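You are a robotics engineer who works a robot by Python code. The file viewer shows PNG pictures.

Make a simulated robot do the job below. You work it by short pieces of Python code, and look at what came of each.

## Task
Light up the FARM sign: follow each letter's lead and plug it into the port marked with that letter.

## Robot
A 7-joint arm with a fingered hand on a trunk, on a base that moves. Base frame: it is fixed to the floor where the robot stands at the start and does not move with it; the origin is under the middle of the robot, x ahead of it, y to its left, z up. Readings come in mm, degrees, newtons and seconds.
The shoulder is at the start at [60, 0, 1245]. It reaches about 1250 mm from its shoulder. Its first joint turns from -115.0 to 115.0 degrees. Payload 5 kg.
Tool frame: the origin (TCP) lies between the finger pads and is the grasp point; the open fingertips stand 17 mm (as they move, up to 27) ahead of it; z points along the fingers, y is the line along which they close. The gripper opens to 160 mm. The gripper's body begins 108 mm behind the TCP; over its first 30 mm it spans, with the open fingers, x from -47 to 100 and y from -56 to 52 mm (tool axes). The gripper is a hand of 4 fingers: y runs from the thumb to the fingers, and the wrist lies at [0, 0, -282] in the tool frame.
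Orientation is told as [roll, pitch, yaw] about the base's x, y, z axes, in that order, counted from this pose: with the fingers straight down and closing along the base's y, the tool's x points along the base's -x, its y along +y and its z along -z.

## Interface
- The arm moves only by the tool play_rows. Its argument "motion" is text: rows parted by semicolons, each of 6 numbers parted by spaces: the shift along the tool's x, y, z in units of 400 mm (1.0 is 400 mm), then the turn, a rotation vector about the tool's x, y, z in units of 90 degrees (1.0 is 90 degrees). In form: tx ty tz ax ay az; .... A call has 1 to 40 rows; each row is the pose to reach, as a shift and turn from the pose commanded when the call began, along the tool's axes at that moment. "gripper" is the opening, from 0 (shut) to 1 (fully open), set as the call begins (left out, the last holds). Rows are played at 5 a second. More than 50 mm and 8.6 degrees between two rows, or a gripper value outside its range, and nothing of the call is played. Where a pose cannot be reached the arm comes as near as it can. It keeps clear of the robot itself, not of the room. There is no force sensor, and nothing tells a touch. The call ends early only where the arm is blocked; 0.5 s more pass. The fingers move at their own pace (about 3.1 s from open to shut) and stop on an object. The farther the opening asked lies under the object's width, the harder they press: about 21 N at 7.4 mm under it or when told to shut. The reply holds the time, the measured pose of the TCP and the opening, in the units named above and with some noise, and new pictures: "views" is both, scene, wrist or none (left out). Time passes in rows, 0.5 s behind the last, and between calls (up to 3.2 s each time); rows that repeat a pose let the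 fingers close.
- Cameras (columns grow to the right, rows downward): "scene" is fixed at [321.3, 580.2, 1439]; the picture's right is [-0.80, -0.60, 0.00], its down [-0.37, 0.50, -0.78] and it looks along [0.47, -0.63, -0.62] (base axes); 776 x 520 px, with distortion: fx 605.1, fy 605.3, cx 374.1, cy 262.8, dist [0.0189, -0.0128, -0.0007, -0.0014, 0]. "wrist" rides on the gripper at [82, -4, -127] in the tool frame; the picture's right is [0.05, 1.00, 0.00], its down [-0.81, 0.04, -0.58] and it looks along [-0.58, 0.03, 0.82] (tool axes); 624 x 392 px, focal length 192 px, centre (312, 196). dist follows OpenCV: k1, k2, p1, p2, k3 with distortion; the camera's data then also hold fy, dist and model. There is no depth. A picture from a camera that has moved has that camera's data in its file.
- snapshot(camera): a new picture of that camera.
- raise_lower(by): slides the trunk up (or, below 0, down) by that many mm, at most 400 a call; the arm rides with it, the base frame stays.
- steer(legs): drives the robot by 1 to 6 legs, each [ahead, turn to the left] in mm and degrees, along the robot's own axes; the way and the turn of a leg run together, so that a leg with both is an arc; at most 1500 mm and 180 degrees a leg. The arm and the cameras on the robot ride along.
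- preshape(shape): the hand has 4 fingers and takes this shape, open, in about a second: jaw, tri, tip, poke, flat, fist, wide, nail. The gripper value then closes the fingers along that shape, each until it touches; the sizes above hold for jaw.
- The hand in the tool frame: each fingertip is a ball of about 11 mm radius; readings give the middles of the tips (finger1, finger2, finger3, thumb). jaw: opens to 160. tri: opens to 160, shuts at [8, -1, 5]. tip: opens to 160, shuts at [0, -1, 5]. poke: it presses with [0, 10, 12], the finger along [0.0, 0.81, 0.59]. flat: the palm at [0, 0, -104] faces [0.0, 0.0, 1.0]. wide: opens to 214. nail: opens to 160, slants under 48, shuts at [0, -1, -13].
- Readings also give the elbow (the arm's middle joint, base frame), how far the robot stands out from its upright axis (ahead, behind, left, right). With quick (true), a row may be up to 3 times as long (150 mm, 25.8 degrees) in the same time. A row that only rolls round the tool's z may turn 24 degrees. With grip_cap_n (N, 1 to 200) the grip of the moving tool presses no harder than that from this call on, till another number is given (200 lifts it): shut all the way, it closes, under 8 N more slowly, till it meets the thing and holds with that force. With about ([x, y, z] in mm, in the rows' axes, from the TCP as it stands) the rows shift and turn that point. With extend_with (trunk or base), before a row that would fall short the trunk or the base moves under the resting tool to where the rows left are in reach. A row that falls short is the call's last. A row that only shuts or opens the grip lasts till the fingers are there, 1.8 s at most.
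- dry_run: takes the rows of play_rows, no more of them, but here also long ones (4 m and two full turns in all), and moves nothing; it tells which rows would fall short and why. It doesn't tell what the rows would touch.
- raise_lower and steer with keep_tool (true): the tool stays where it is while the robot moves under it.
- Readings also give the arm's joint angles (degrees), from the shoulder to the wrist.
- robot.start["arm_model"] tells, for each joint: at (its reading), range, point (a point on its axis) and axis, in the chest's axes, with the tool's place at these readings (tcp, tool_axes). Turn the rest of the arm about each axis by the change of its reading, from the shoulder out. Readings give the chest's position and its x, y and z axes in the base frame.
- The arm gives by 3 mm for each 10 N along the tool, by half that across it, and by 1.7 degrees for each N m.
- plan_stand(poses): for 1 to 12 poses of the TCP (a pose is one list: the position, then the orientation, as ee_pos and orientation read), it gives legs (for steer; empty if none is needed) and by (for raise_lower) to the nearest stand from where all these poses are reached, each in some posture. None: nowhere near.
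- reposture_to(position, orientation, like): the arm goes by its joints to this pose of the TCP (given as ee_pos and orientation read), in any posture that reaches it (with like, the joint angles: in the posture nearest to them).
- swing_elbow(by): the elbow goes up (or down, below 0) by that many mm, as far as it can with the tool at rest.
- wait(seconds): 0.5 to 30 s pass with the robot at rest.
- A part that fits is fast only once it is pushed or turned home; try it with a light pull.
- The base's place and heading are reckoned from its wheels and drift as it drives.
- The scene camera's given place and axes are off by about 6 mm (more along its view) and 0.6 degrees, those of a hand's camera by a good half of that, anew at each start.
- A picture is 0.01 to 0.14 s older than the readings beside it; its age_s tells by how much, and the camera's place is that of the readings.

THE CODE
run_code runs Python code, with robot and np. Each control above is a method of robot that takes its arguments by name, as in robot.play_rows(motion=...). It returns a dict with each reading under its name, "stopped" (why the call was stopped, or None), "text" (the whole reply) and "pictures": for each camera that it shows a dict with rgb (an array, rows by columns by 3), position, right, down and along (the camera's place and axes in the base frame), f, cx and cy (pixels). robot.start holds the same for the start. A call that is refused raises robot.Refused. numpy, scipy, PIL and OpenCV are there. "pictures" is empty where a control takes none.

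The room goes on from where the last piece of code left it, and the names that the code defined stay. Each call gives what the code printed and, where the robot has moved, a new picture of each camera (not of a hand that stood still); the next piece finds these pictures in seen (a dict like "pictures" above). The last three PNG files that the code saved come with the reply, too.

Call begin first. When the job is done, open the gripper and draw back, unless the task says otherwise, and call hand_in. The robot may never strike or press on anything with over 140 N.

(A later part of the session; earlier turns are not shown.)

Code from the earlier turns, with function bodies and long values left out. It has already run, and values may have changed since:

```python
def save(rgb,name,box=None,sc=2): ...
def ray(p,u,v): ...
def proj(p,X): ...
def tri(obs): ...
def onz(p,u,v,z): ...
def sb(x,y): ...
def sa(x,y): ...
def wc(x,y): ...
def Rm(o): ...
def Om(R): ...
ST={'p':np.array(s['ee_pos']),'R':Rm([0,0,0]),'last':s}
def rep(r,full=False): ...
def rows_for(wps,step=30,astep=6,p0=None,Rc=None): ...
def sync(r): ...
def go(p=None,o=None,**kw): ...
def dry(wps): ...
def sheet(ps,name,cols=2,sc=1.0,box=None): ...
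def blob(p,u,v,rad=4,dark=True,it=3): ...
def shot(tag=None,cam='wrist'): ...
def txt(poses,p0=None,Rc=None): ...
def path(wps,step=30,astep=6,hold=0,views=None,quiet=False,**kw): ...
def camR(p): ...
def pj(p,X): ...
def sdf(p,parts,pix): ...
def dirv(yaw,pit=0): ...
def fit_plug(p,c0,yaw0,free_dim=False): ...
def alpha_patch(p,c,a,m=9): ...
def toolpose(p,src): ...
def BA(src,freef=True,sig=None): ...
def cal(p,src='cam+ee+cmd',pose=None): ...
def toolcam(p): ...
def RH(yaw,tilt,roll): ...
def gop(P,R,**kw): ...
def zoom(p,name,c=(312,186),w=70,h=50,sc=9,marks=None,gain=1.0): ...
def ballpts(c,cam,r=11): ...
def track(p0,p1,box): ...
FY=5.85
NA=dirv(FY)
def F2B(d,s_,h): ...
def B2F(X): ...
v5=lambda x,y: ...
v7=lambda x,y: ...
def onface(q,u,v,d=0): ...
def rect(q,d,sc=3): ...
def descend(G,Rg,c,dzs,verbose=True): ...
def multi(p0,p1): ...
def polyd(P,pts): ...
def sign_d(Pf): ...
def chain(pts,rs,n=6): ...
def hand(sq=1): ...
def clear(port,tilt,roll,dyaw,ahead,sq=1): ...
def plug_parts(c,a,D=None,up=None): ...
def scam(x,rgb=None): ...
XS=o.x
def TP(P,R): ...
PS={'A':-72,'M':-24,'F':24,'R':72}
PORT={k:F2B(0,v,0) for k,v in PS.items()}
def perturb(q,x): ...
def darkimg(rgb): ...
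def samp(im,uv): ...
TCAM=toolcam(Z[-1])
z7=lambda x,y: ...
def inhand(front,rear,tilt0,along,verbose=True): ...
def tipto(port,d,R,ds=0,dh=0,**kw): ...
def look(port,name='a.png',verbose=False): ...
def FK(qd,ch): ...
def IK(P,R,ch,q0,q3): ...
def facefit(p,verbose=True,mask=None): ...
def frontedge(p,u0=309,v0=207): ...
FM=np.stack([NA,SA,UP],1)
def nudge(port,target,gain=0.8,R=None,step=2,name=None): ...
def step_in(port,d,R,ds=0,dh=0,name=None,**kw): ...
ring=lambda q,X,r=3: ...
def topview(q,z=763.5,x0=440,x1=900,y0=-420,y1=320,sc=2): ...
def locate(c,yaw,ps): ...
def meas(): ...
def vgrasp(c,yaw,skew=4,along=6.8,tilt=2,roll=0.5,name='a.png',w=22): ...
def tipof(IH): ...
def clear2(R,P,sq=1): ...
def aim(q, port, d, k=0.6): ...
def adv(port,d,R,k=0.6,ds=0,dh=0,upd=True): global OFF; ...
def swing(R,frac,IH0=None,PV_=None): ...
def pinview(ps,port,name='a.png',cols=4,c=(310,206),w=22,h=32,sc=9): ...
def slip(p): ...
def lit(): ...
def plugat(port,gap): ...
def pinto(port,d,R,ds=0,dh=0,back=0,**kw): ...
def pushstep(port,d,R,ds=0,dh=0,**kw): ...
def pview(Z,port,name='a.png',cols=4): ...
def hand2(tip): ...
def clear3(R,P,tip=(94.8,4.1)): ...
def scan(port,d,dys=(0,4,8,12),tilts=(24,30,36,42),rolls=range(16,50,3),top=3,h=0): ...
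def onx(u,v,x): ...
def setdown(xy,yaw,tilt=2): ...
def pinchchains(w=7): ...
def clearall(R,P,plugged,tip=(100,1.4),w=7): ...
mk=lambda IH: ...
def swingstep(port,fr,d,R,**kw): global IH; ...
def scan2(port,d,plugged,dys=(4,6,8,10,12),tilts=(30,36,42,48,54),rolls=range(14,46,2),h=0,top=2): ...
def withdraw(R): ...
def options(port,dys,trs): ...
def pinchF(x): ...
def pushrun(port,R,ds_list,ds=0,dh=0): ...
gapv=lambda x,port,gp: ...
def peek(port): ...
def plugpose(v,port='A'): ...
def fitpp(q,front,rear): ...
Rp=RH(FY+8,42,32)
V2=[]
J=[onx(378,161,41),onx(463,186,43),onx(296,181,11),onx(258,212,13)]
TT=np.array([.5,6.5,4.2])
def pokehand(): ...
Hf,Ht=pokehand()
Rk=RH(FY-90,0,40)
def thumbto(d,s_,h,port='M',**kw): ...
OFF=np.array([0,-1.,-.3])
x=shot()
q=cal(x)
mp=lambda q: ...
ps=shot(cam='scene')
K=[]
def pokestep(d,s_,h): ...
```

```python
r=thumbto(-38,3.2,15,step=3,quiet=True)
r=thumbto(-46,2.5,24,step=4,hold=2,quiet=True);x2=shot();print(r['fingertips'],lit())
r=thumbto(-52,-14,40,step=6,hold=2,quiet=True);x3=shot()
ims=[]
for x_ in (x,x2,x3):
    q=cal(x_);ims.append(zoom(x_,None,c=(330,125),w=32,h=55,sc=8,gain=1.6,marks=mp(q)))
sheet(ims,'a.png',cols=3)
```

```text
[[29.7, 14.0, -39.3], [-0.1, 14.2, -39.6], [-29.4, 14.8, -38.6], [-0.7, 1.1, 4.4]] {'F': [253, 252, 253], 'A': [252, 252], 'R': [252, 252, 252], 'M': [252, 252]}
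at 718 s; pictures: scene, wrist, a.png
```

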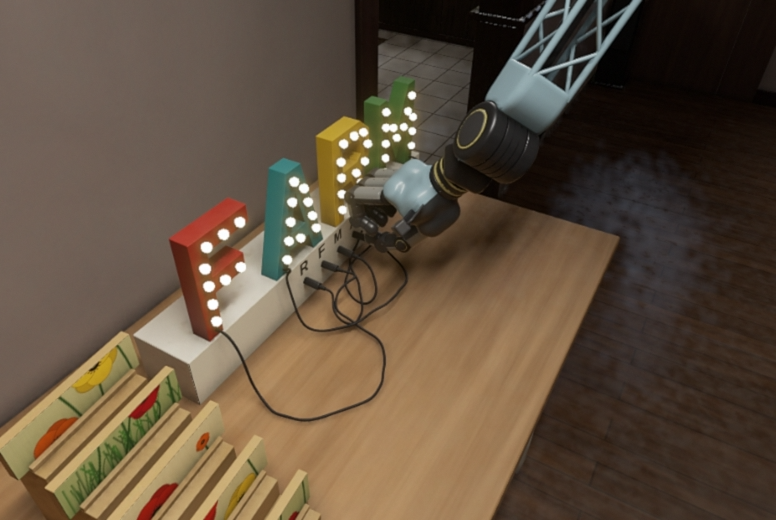

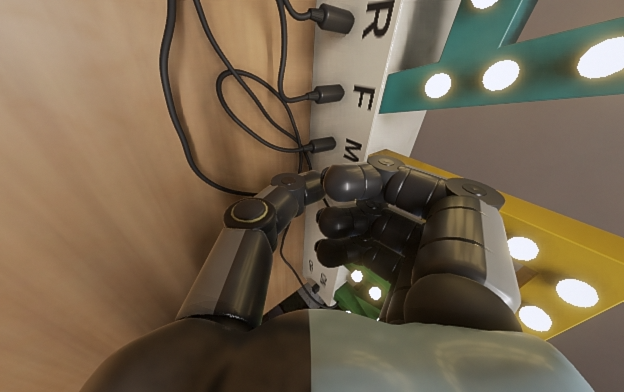

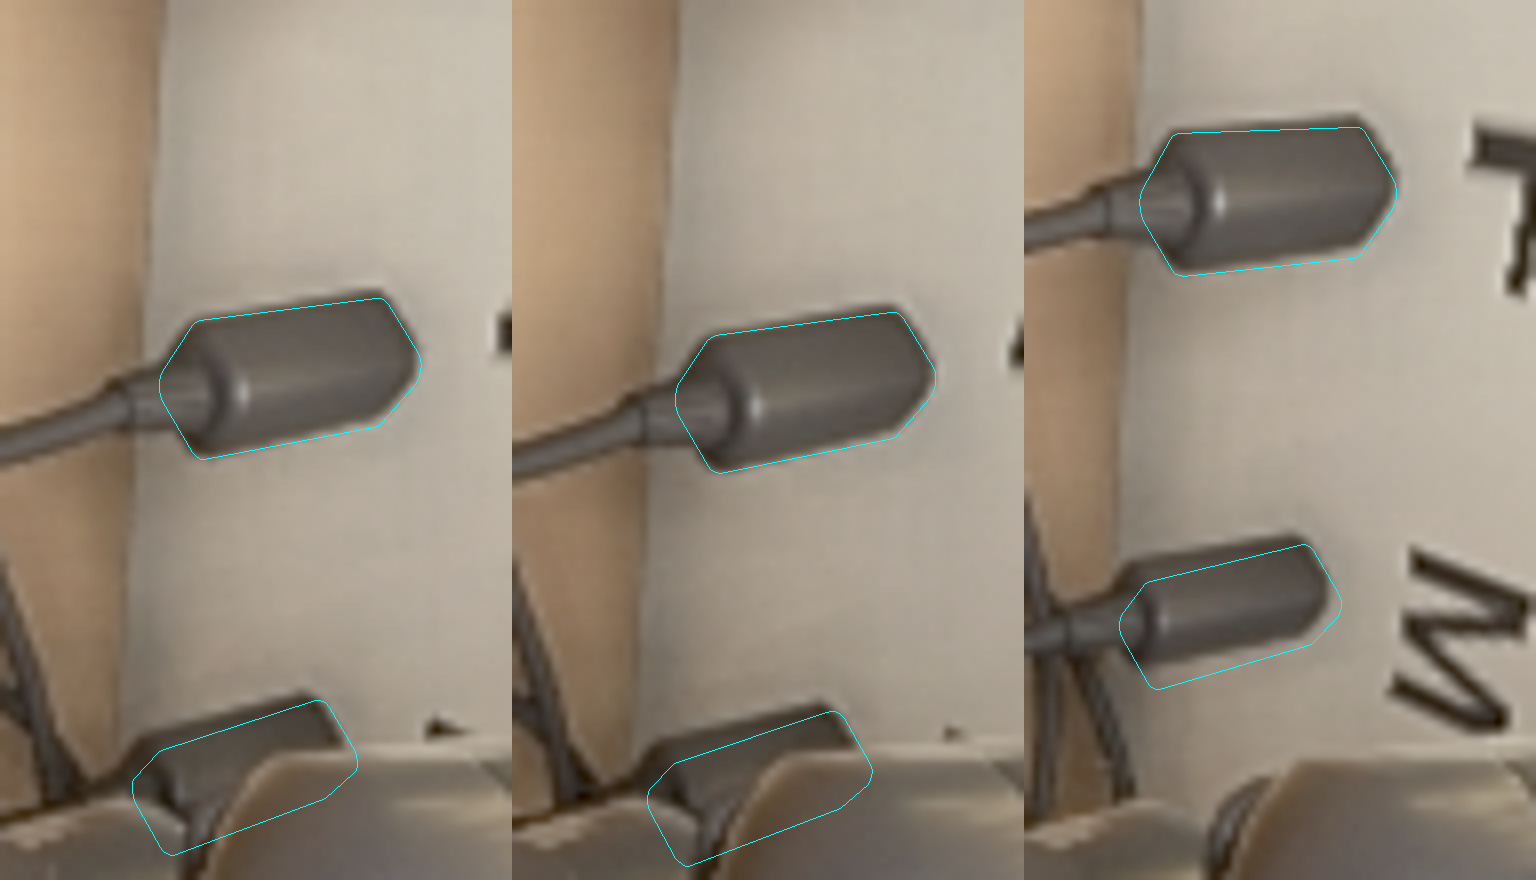

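```python
TT=np.array([0,.3,4.5]);K=[]
r=thumbto(-52,3.5,16,step=6,hold=1,quiet=True);print(r['fingertips'][3])
for d,s_,h in ((-45,3.5,9),(-41,3.5,7.5),(-38.5,3.3,7),(-38,1.8,6.8),(-37.5,.3,6.6),(-36,0,6.4),(-34.7,0,6.2)): pokestep(d,s_,h)
sheet([zoom(x,None,c=(330,145),w=32,h=42,sc=6,gain=1.6,marks=mp(x['q'])) for x in K[-4:]],'a.png',cols=4)
sheet([zoom(x['ps'],None,c=(348,252),w=24,h=20,sc=8,gain=1.5) for x in K[-4:]],'b.png',cols=4)
```

```text
[-0.7, 1.1, 4.4]
-45 9 tip [-45.2   3.    7.9] lag [-1.   0.1 -1.1] [-0.7, 1.1, 4.4] [252, 253]
-41 7.5 tip [-41.6   3.5   8.1] lag [-1.2 -0.1  0.7] [-0.4, -0.4, 3.7] [252, 252]
-38.5 7 tip [-41.3   3.9   7.1] lag [-3.4  1.3 -0.1] [0.3, -0.5, 5.4] [252, 252]
-38 6.8 tip [-40.6   2.1   8. ] lag [-2.4  0.7  0.6] [-0.5, -0.5, 5.2] [252, 252]
-37.5 6.6 tip [-41.1   1.7   6.8] lag [-4.2  1.5 -0.2] [-0.5, -0.5, 5.2] [252, 252]
-36 6.4 tip [-40.5   0.7   7.1] lag [-5.4  1.5  0.3] [-0.5, -0.5, 5.2] [252, 252]
-34.7 6.2 tip [-40.7   0.7   7. ] lag [-6.9  1.5  0.4] [-0.5, -0.5, 5.2] [252, 252]
at 725 s; pictures: scene, wrist, a.png, b.png
```

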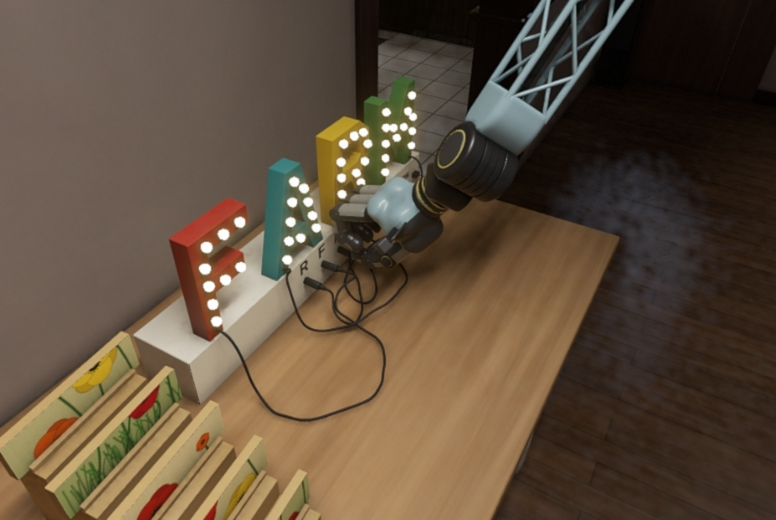

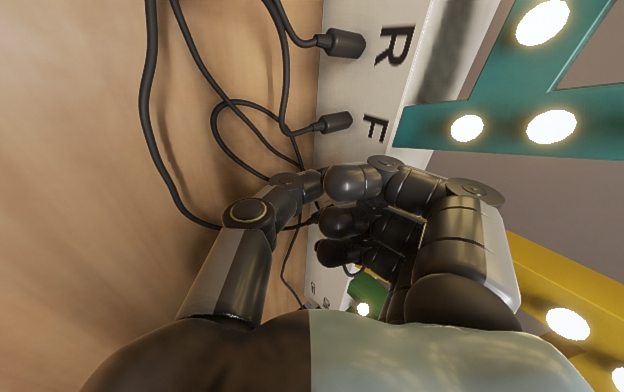

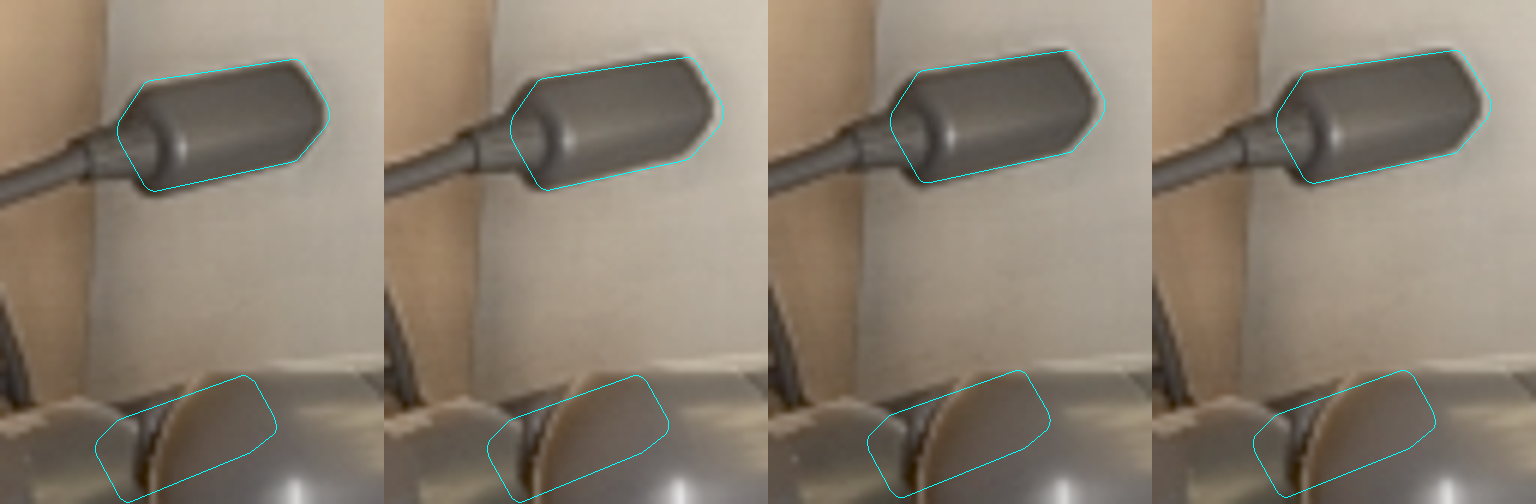

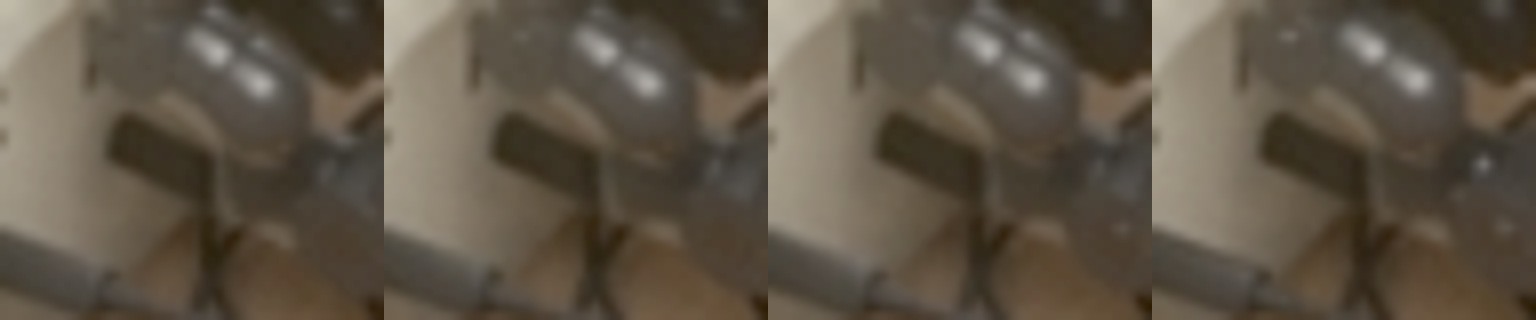

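```python
r=thumbto(-44,.5,8,step=3,quiet=True)
r=thumbto(-51,0,20,step=4,quiet=True)
r=thumbto(-57.3,-14,35.5,step=6,hold=2,quiet=True);x4=shot();print(lit())
ims=[]
for x_ in (x3,x4):
    q=cal(x_);ims.append(zoom(x_,None,c=(330,120),w=32,h=45,sc=10,gain=1.6,marks=mp(q)))
sheet(ims,'a.png',cols=2)
```

```text
{'F': [253, 253, 252], 'A': [252, 251], 'R': [251, 252, 252], 'M': [252, 253]}
at 729 s; pictures: scene, wrist, a.png
```

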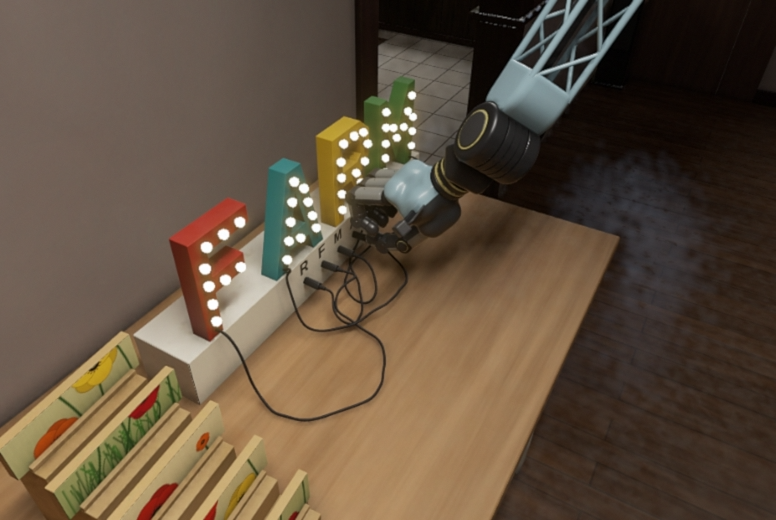

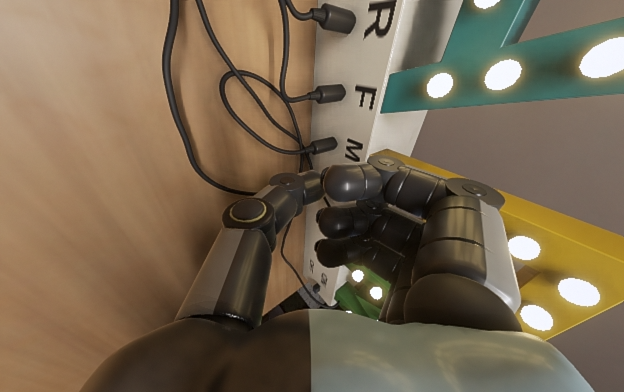

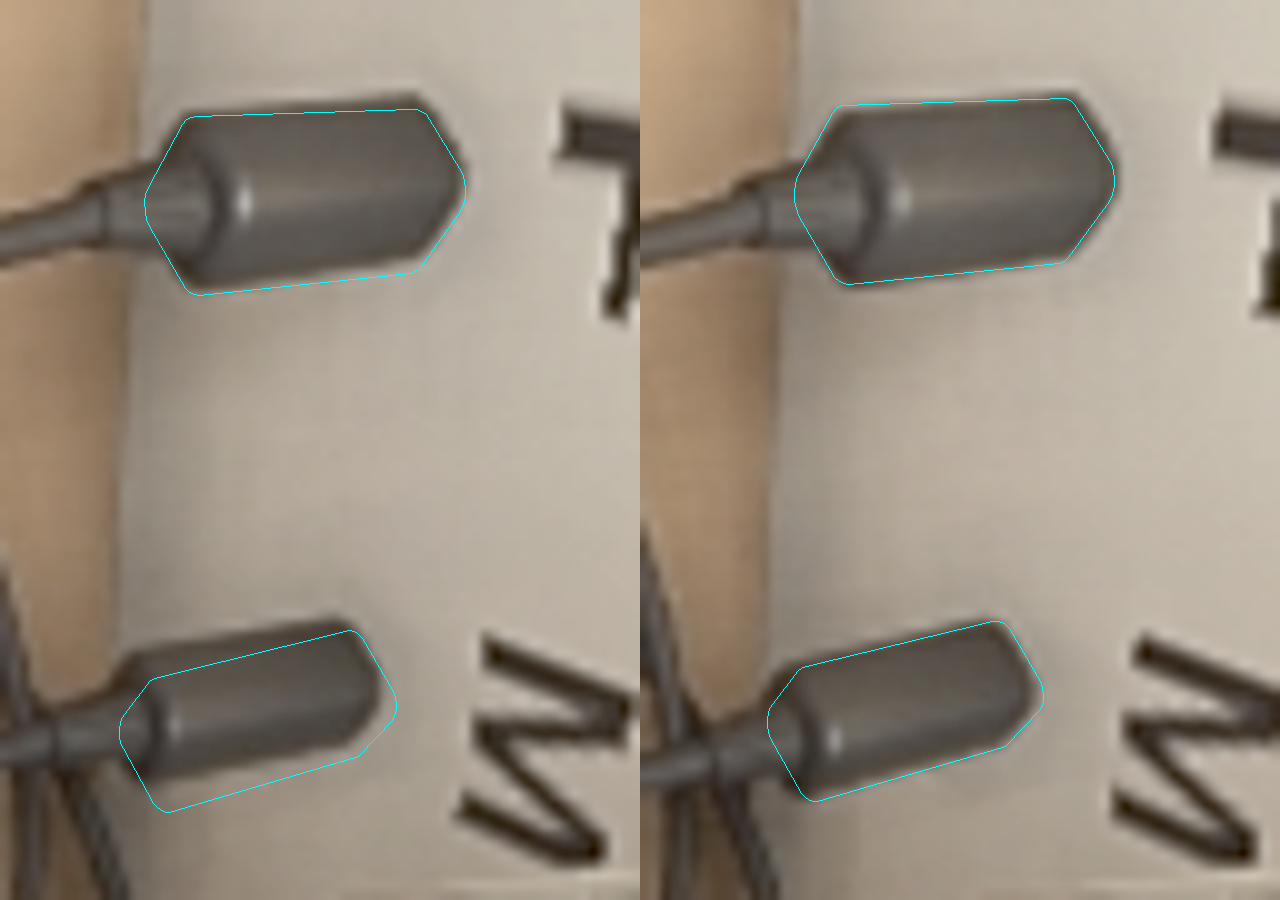

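```python
K=[]
r=thumbto(-52,1,16,step=6,hold=1,quiet=True)
for d,s_,h in ((-45,.8,8),(-41.5,.8,6),(-39,.8,4.7),(-37.2,.8,3.7),(-35.7,.8,2.9)): pokestep(d,s_,h)
r=thumbto(-41,.8,5.7,step=3,quiet=True)
r=thumbto(-45,.8,8,step=3,quiet=True)
r=thumbto(-51,0,20,step=4,quiet=True)
r=thumbto(-57.3,-14,35.5,step=6,hold=2,quiet=True);x5=shot();print(lit())
ims=[]
for x_ in (x4,x5):
    q=cal(x_);ims.append(zoom(x_,None,c=(330,120),w=32,h=45,sc=10,gain=1.6,marks=mp(q)))
sheet(ims,'a.png',cols=2)
print('F',track(x4,x5,(322,82,350,106)),'Flabel',track(x4,x5,(350,82,378,116)),'Mplug',track(x4,x5,(320,134,340,155)),'Mlabel',track(x4,x5,(341,136,364,160)))
```

```text
-45 8 tip [-45.6  -0.6   6.7] lag [-0.5 -1.9 -1.8] [0.2, -0.4, 2.9] [252, 252]
-41.5 6 tip [-42.7   1.7   6.2] lag [-0.9  1.4 -0.8] [-0.2, 0.6, 3.6] [251, 253]
-39 4.7 tip [-40.5   0.3   6.5] lag [-1.2  0.3  1.9] [0.0, 0.7, 3.9] [252, 252]
-37.2 3.7 tip [-41.    0.2   6.3] lag [-3.8 -0.1  2.9] [0.9, -0.9, 5.0] [252, 252]
-35.7 2.9 tip [-40.9   0.2   6.3] lag [-5.3 -0.1  3.6] [0.9, -0.9, 5.0] [252, 253]
{'F': [253, 252, 252], 'A': [251, 252], 'R': [251, 252, 251], 'M': [252, 252]}
F [0.79 0.53] Flabel [1.04 0.58] Mplug [0.39 0.38] Mlabel [0.8  0.75]
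at 739 s; pictures: scene, wrist, a.png
```

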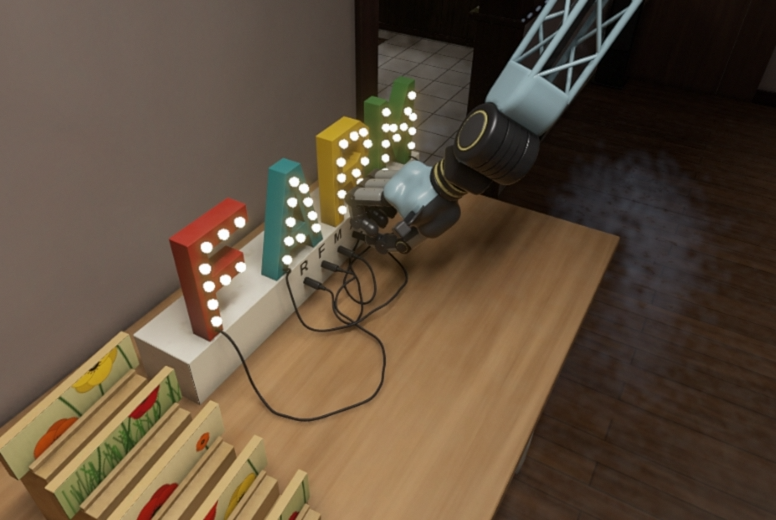

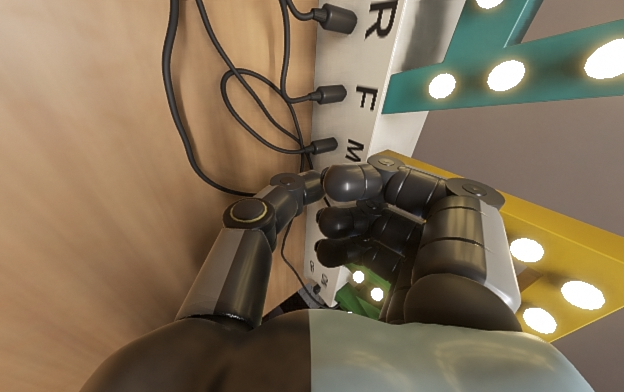

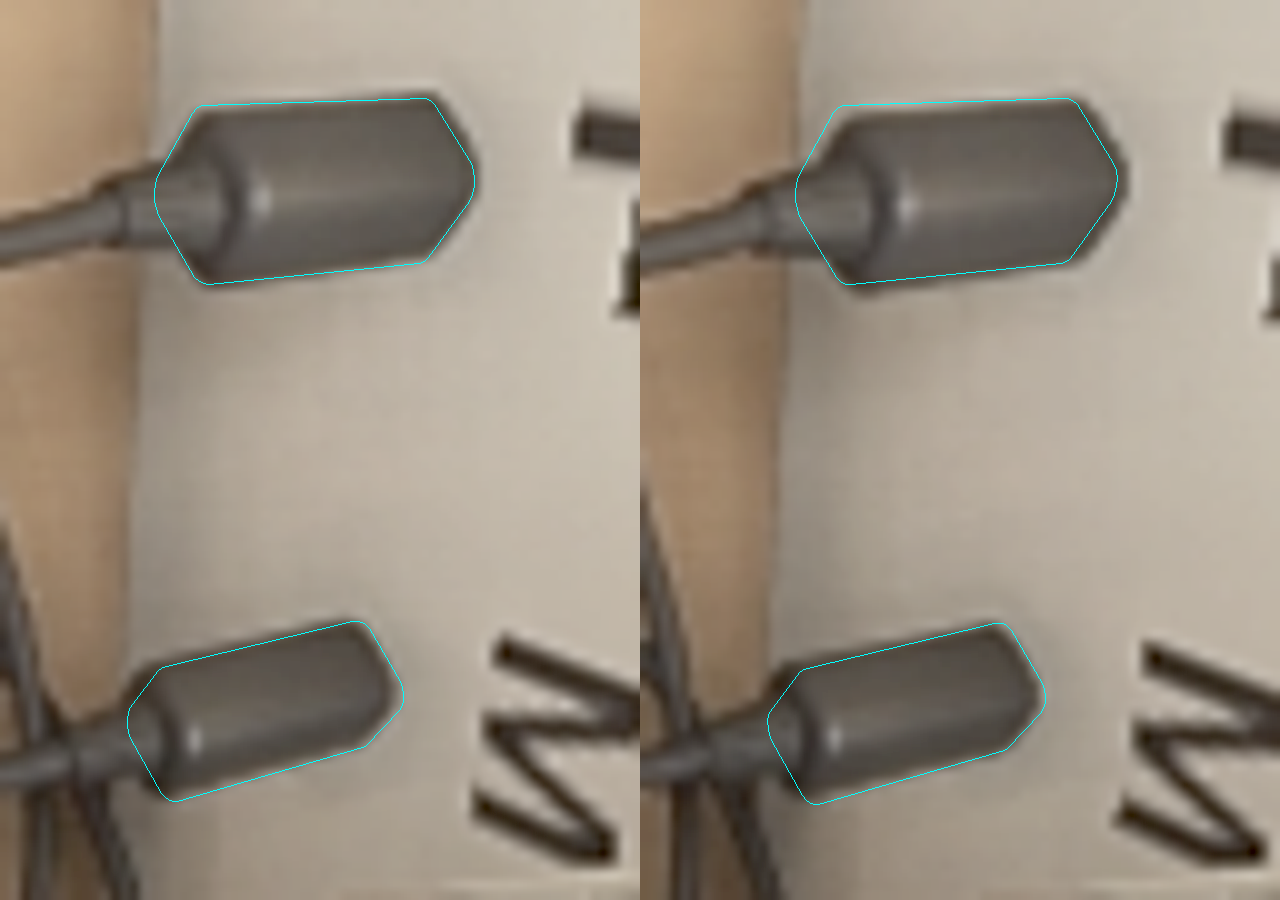

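```python
for k in K: print((k['ori']-Om(Rk)).round(1),k['tips'].round(1).tolist())
k=K[-1];sq=scam(XS,k['ps']['rgb']);T=k['q']['t']+k['q']['R']@k['tips'][3]+OFF
sph=lambda c,r:c+r*np.array([dirv(a,b) for a in range(0,360,20) for b in range(-80,90,20)])
m=[pj(sq,P) for kk in 'FM' for P in plug_parts(PORT[kk]-NA*13.25,NA,up=-Rp[:,2])[::2]]+[pj(sq,sph(T,11))]
ps=shot(cam='scene');avg=np.mean([shot(cam='scene')['rgb'] for _ in range(6)],0).astype(np.uint8);ps['rgb']=avg
sheet([zoom(k['ps'],None,c=(348,256),w=32,h=24,sc=11,gain=1.7,marks=mm) for mm in (None,m)]+[zoom(ps,None,c=(338,262),w=32,h=24,sc=11,gain=1.7,marks=mm) for mm in (None,m[:-1])],'a.png')
```

```text
[-0.2  0.   0. ] [[29.7, 14.0, -39.3], [-0.1, 14.2, -39.6], [-29.4, 14.8, -38.6], [0.2, -0.4, 2.9]]
[-0.2  0.   0. ] [[29.7, 14.0, -39.3], [-0.1, 14.2, -39.6], [-29.4, 14.8, -38.6], [-0.2, 0.6, 3.6]]
[-0.2  0.   0. ] [[29.7, 14.0, -39.3], [-0.1, 14.2, -39.6], [-29.4, 14.8, -38.6], [0.0, 0.7, 3.9]]
[-0.3  0.   0. ] [[29.7, 14.0, -39.3], [-0.1, 14.2, -39.6], [-29.4, 14.8, -38.6], [0.9, -0.9, 5.0]]
[-0.4  0.1  0.1] [[29.7, 14.0, -39.3], [-0.1, 14.2, -39.6], [-29.4, 14.8, -38.6], [0.9, -0.9, 5.0]]
at 739 s; pictures: a.png
```

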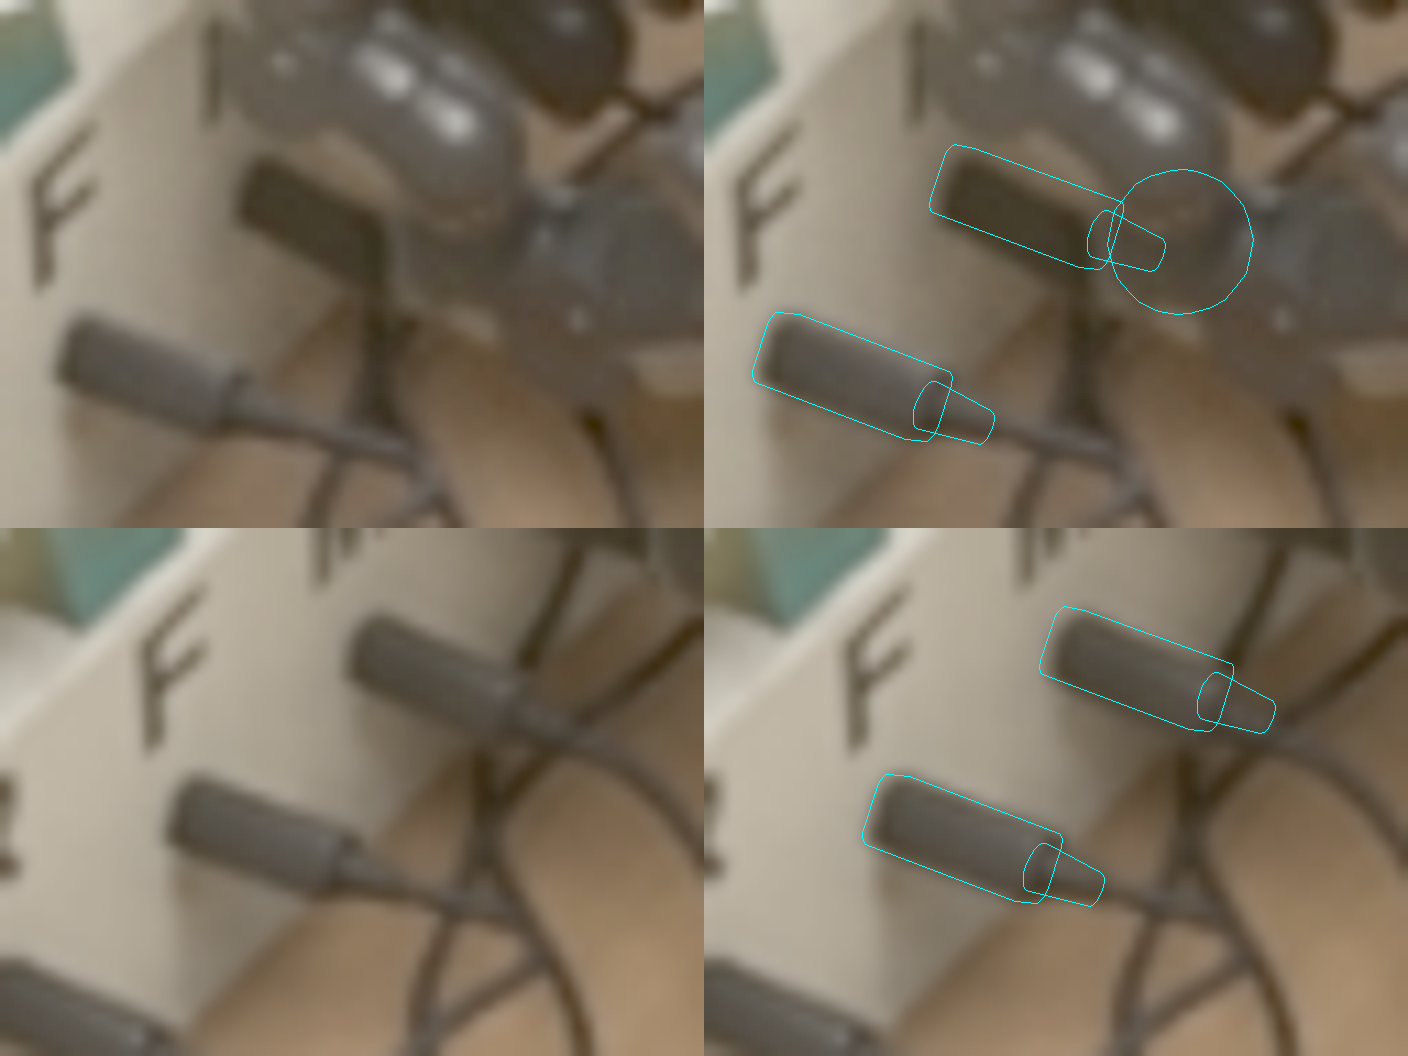

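```python
K=[]
r=thumbto(-46,2.3,22,step=6,hold=1,quiet=True)
for d,s_,h in ((-40,2.3,14.5),(-36.5,2.3,14),(-34.5,2.3,13.5),(-32.8,2.3,13)): pokestep(d,s_,h)
mM=[pj(sq,P) for kk in 'FM' for P in plug_parts(PORT[kk]-NA*13.25,NA,up=-Rp[:,2])[:1]]
def kview(K): sheet([zoom(k['ps'],None,c=(343,258),w=24,h=18,sc=14,gain=1.7,marks=mM) for k in K],'a.png')
kview(K)
```

```text
-40 14.5 tip [-41.3   0.7  14.4] lag [-1.2 -1.5 -0.7] [0.8, 0.1, 4.9] [252, 252]
-36.5 14 tip [-36.6   2.1  13.7] lag [-0.3  0.1 -0.5] [0.8, 0.1, 4.9] [252, 252]
-34.5 13.5 tip [-34.7   2.8  12.9] lag [ 0.1  1.2 -1.3] [0.8, 0.1, 4.9] [252, 252]
-32.8 13 tip [-34.3   2.2  13.4] lag [-1.3  0.   0.5] [0.8, 0.1, 4.9] [252, 253]
at 744 s; pictures: scene, wrist, a.png
```

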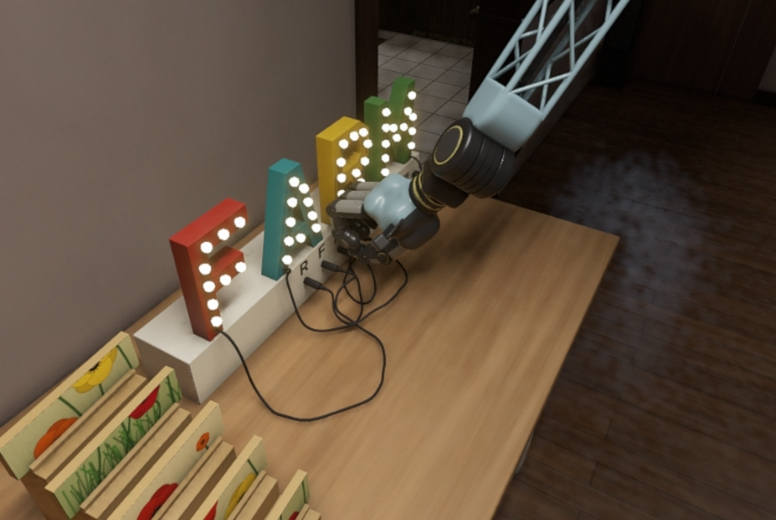

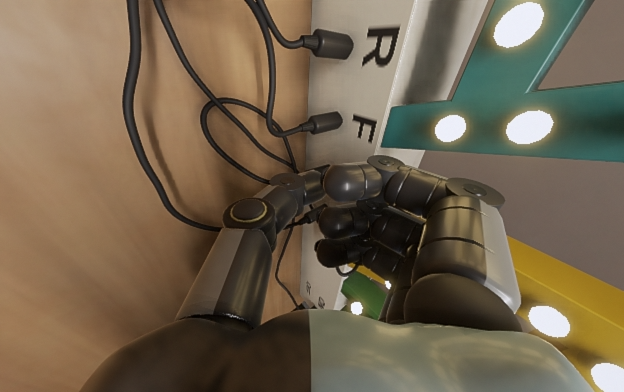

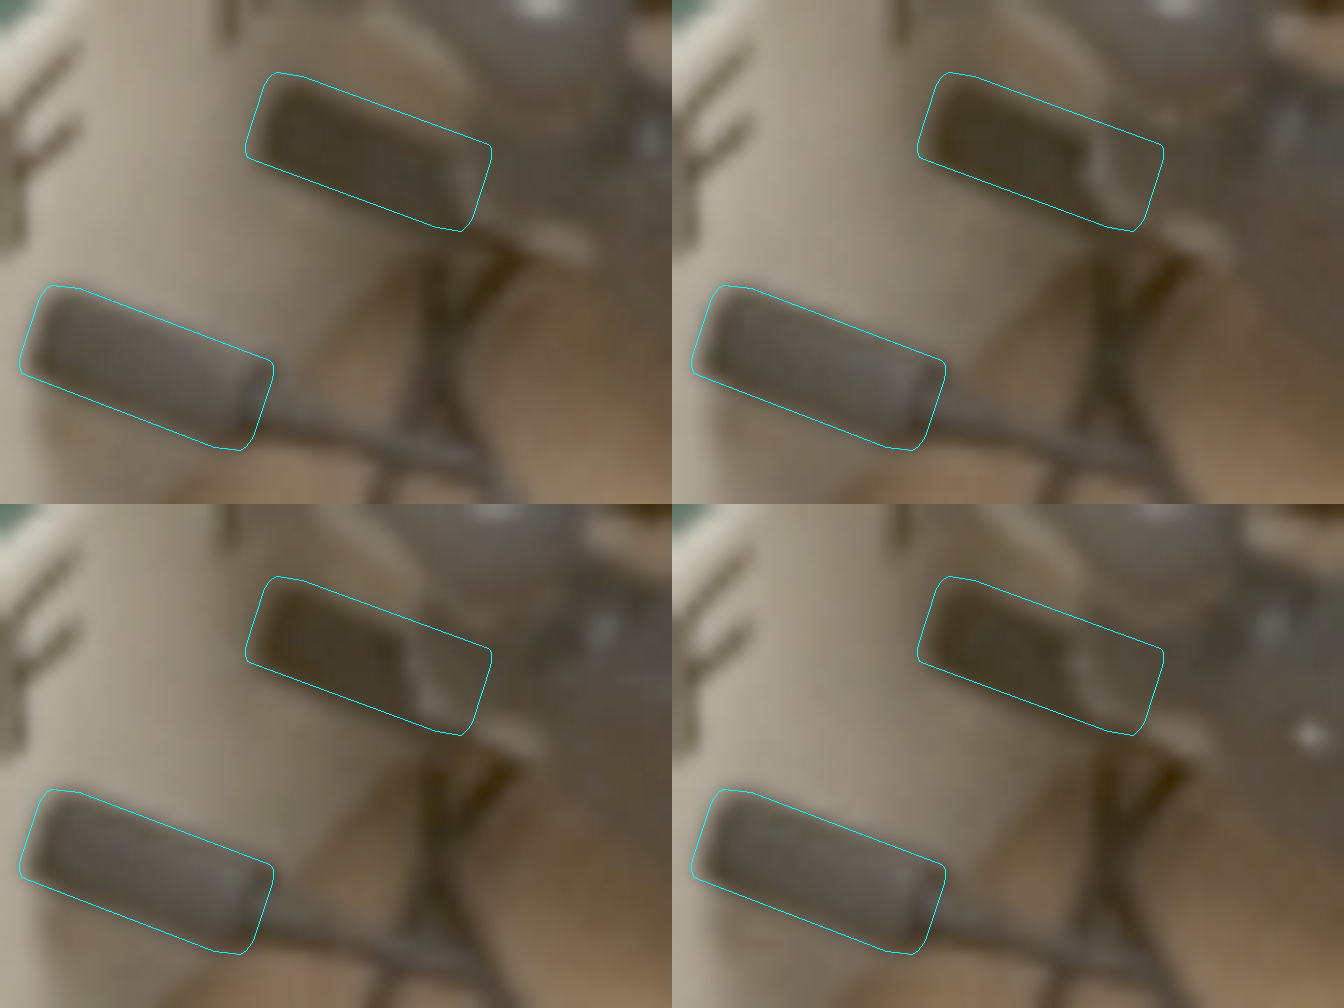

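```python
def pokeclear(R,d,s_,h):
    X=B2F(F2B(d,PS['M']+s_,h)-R@TT+Hf[:,:3]@R.T);return (sign_d(X)-Hf[:,3:]-3).min(0).round(1)
for ro in (40,43,46): print(ro,pokeclear(RH(FY-90,0,ro),-32,2.3,13))
Rk=RH(FY-90,0,44);K=[]
for d,s_,h in ((-33.5,2.3,13.4),(-31.5,2.3,13),(-30,2.3,12.6),(-28.7,2.3,12.2)): pokestep(d,s_,h);print('    ',(K[-1]['ori']-Om(Rk)).round(1))
kview(K)
```

```text
40 [21.  12.8  4.7 80. ]
43 [23.2 17.5  8.9 79. ]
46 [25.4 22.3 13.2 78. ]
-33.5 13.4 tip [-33.9   2.2  12.4] lag [-0.1 -0.1 -0.5] [-0.2, 1.8, 4.2] [252, 252]
     [-0.2  0.   0. ]
-31.5 13 tip [-32.1   3.1  12.9] lag [-0.5  0.8 -0.4] [0.1, 0.6, 4.0] [252, 252]
     [-0.2  0.   0. ]
-30 12.6 tip [-31.4   1.8  14. ] lag [-2.2  0.2  1.3] [0.1, 0.6, 4.0] [252, 253]
     [-0.2  0.   0. ]
-28.7 12.2 tip [-29.2   1.9  12.5] lag [-1.   0.   0.8] [0.0, -0.4, 4.7] [252, 253]
     [-0.2  0.   0. ]
at 747 s; pictures: scene, wrist, a.png
```

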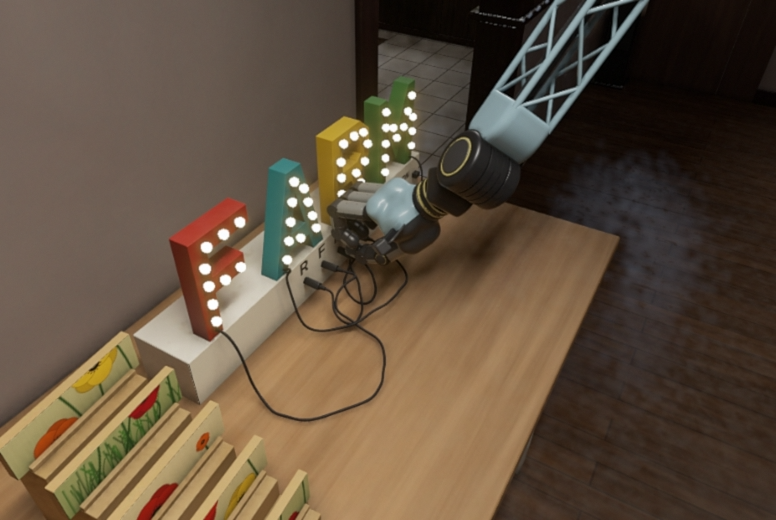

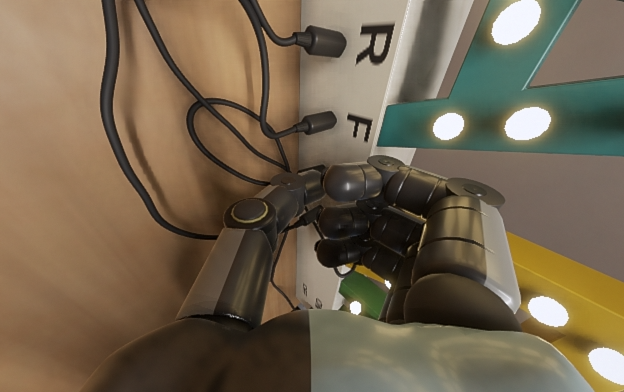

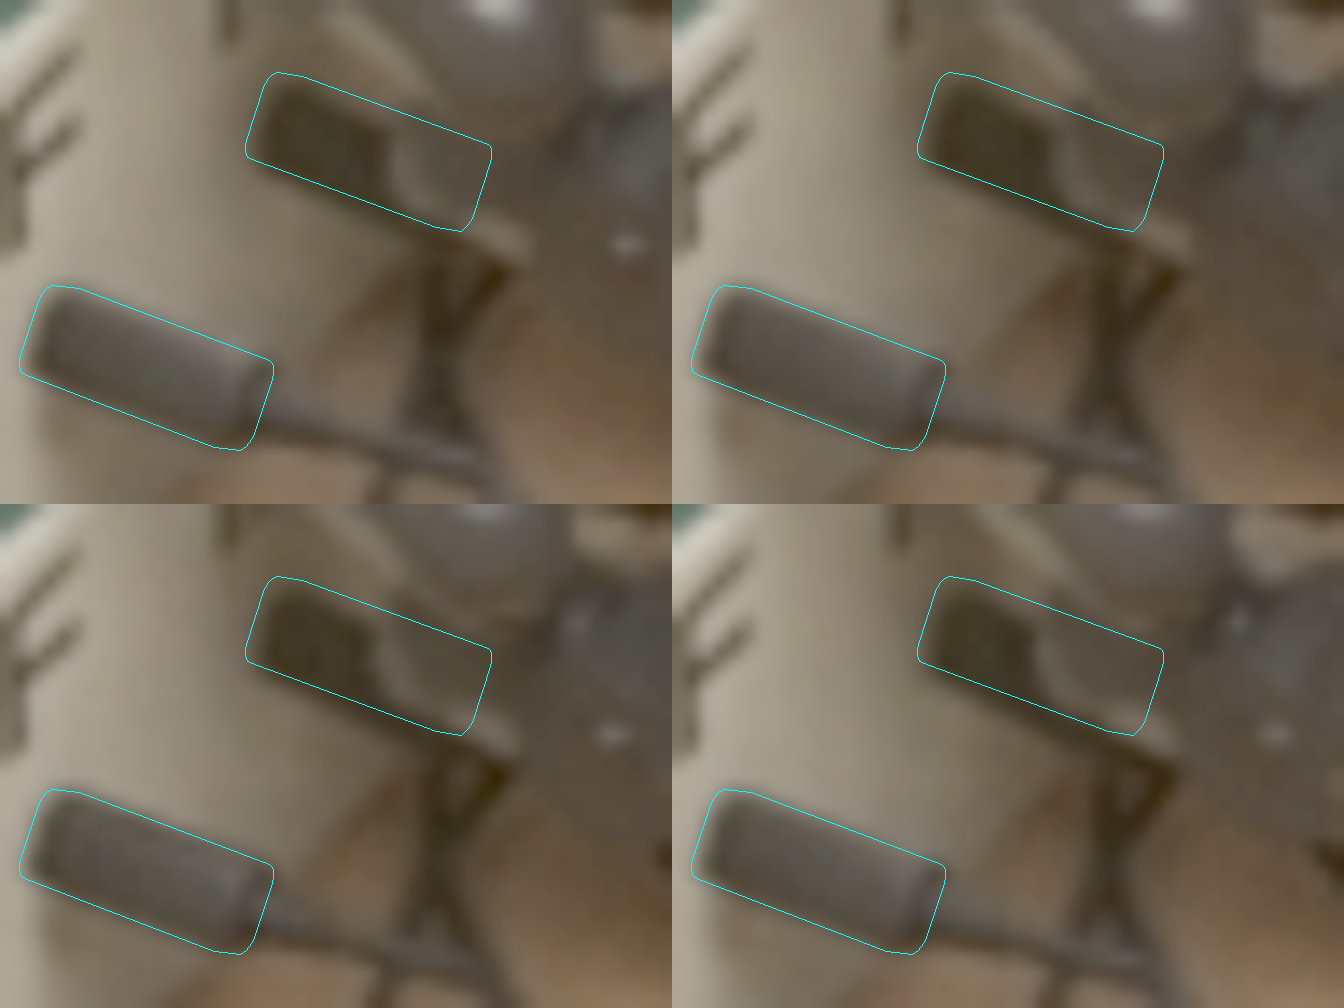

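```python
r=thumbto(-29,2.3,22,step=3)
r=thumbto(-57.3,-14,35.5)
robot.wait(seconds=1)
print(lit())
```

```text
t 747.7 pos [821.4, -41.1, 826.0] ori [43.9, 0.0, -84.1] w 0.2 stopped None
t 748.6 pos [796.2, -59.9, 839.6] ori [43.8, 0.1, -84.0] w 0.2 stopped None
{'F': [253, 253, 252], 'A': [252, 252], 'R': [252, 252, 252], 'M': [252, 253]}
at 750 s; pictures: scene, wrist
```

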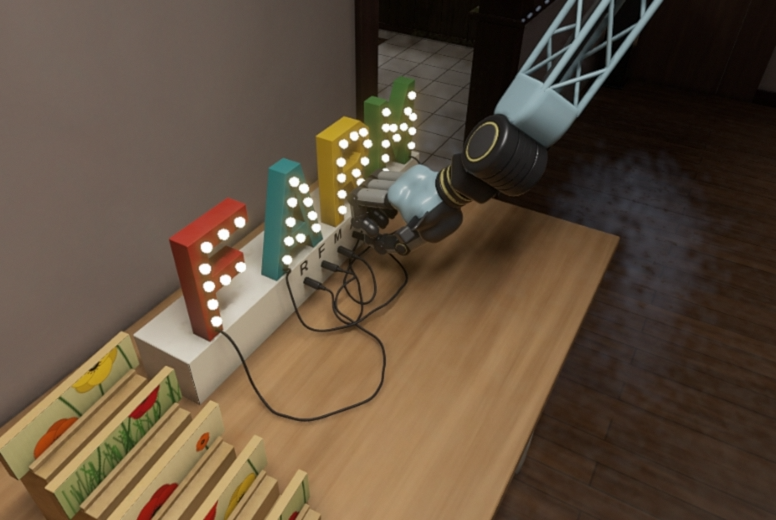

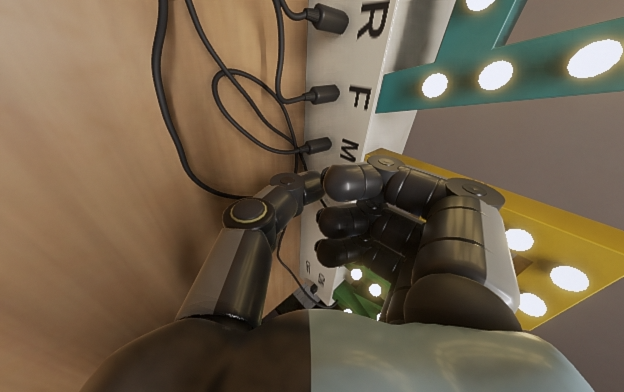

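```python
x=shot(); q=cal(x)
zoom(q,'a.png',c=(325,120),w=45,h=45,sc=10,marks=mp(q),gain=1.6)
zoom(q,'b.png',c=(325,120),w=45,h=45,sc=10,gain=1.6)
ps=shot(cam='scene')
zoom(ps,'c.png',c=(335,262),w=45,h=35,sc=10,gain=1.6)
print(ST['last']['fingertips'], OFF)
```

```text
[[29.7, 14.0, -39.3], [-0.1, 14.2, -39.6], [-29.4, 14.8, -38.6], [0.1, 0.2, 3.5]] [ 0.  -1.  -0.3]
at 750 s; pictures: a.png, b.png, c.png
```

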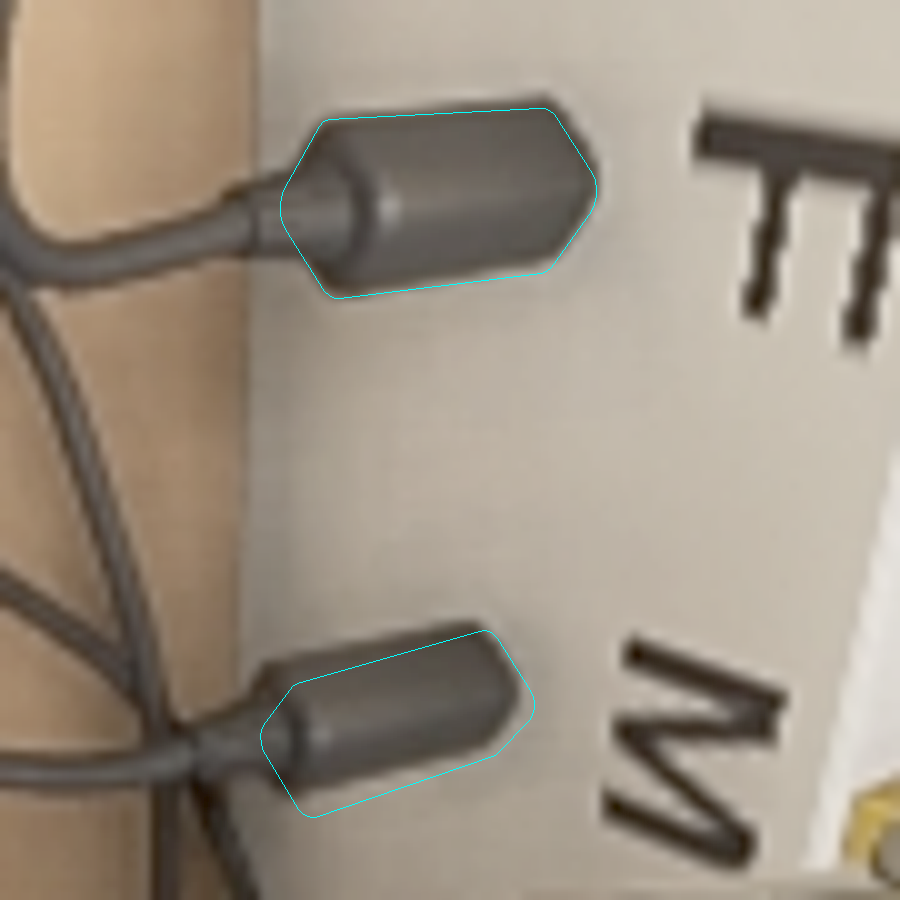

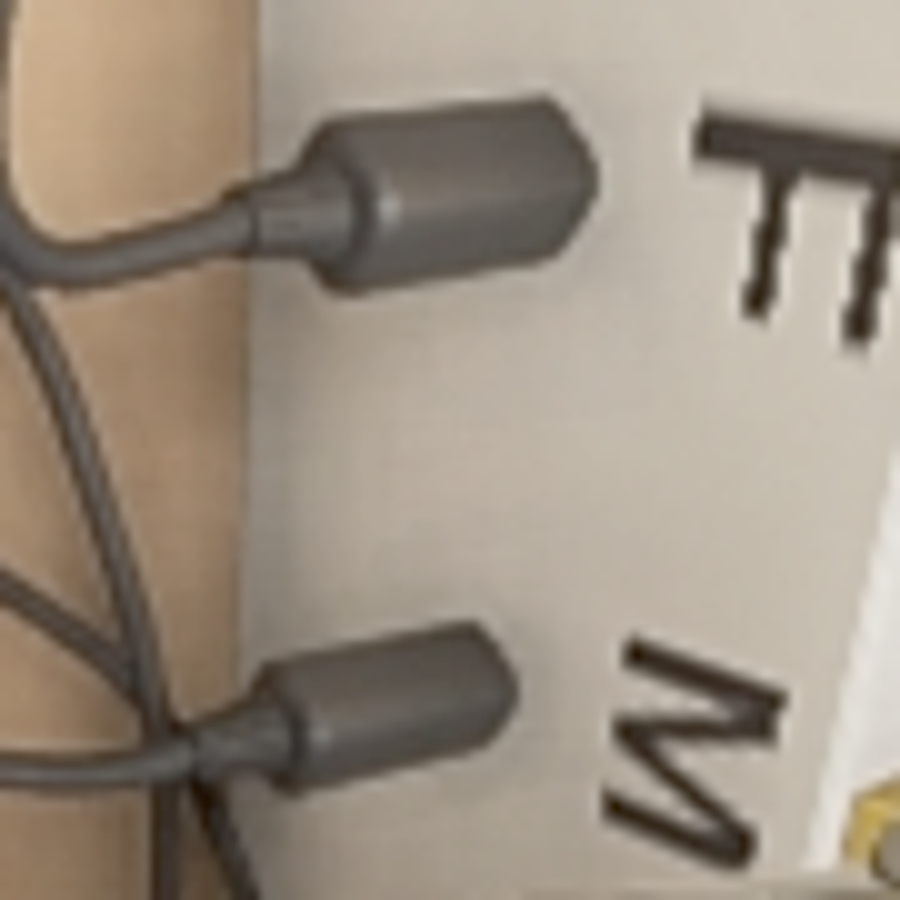

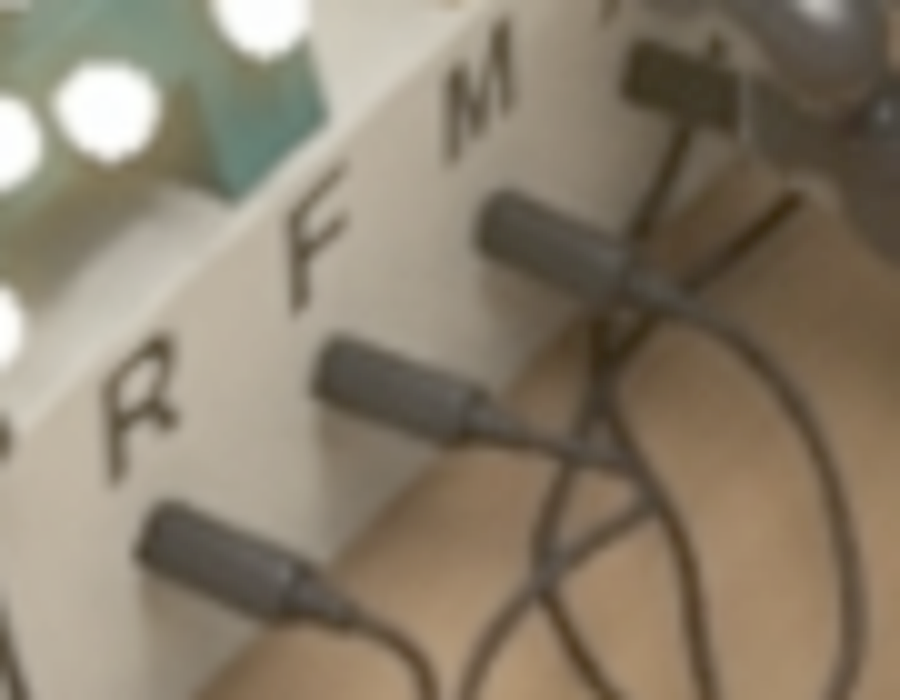

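```python
for a in [(-62,1,10),(-62,1,0),(-50,1,0),(-44,1,0),(-44,1,-2)]: print(a,pokeclear(Rk,*a))
K=[]
thumbto(-66,1.5,22)
pokestep(-64,1.5,10)
pokestep(-62,1.5,2)
pokestep(-55,1.5,0)
pokestep(-51,1.5,0)
sheet([zoom(k['ps'],None,c=(350,260),w=32,h=24,sc=10,gain=1.7,marks=mM) for k in K],'a.png')
sheet([zoom(k['q'],None,c=(312,170),w=45,h=35,sc=7,gain=1.7,marks=mp(k['q'])) for k in K],'b.png')
```

```text
(-62, 1, 10) [50.  49.1 38.6 75.7]
(-62, 1, 0) [47.8 49.1 39.8 65.7]
(-50, 1, 0) [35.9 37.1 28.4 65.7]
(-44, 1, 0) [30.  31.1 22.8 65.7]
(-44, 1, -2) [29.7 31.1 22.9 63.7]
t 750.3 pos [785.8, -47.7, 826.7] ori [43.9, 0.0, -84.2] w 0.2 stopped None
-64 10 tip [-63.8  -0.2   9.4] lag [ 0.5 -1.1 -0.4] [0.1, 0.2, 3.5] [252, 252]
-62 2 tip [-62.6   1.7   2.8] lag [-0.3  0.6  1.4] [0.1, 0.2, 3.5] [252, 252]
-55 0 tip [-56.1   0.6   0.5] lag [-1.6 -0.1  0.3] [-0.4, -0.6, 4.3] [252, 252]
-51 0 tip [-54.4   1.   -1. ] lag [-3.   0.2 -0.8] [0.0, -0.4, 4.5] [251, 253]
at 755 s; pictures: scene, wrist, a.png, b.png
```

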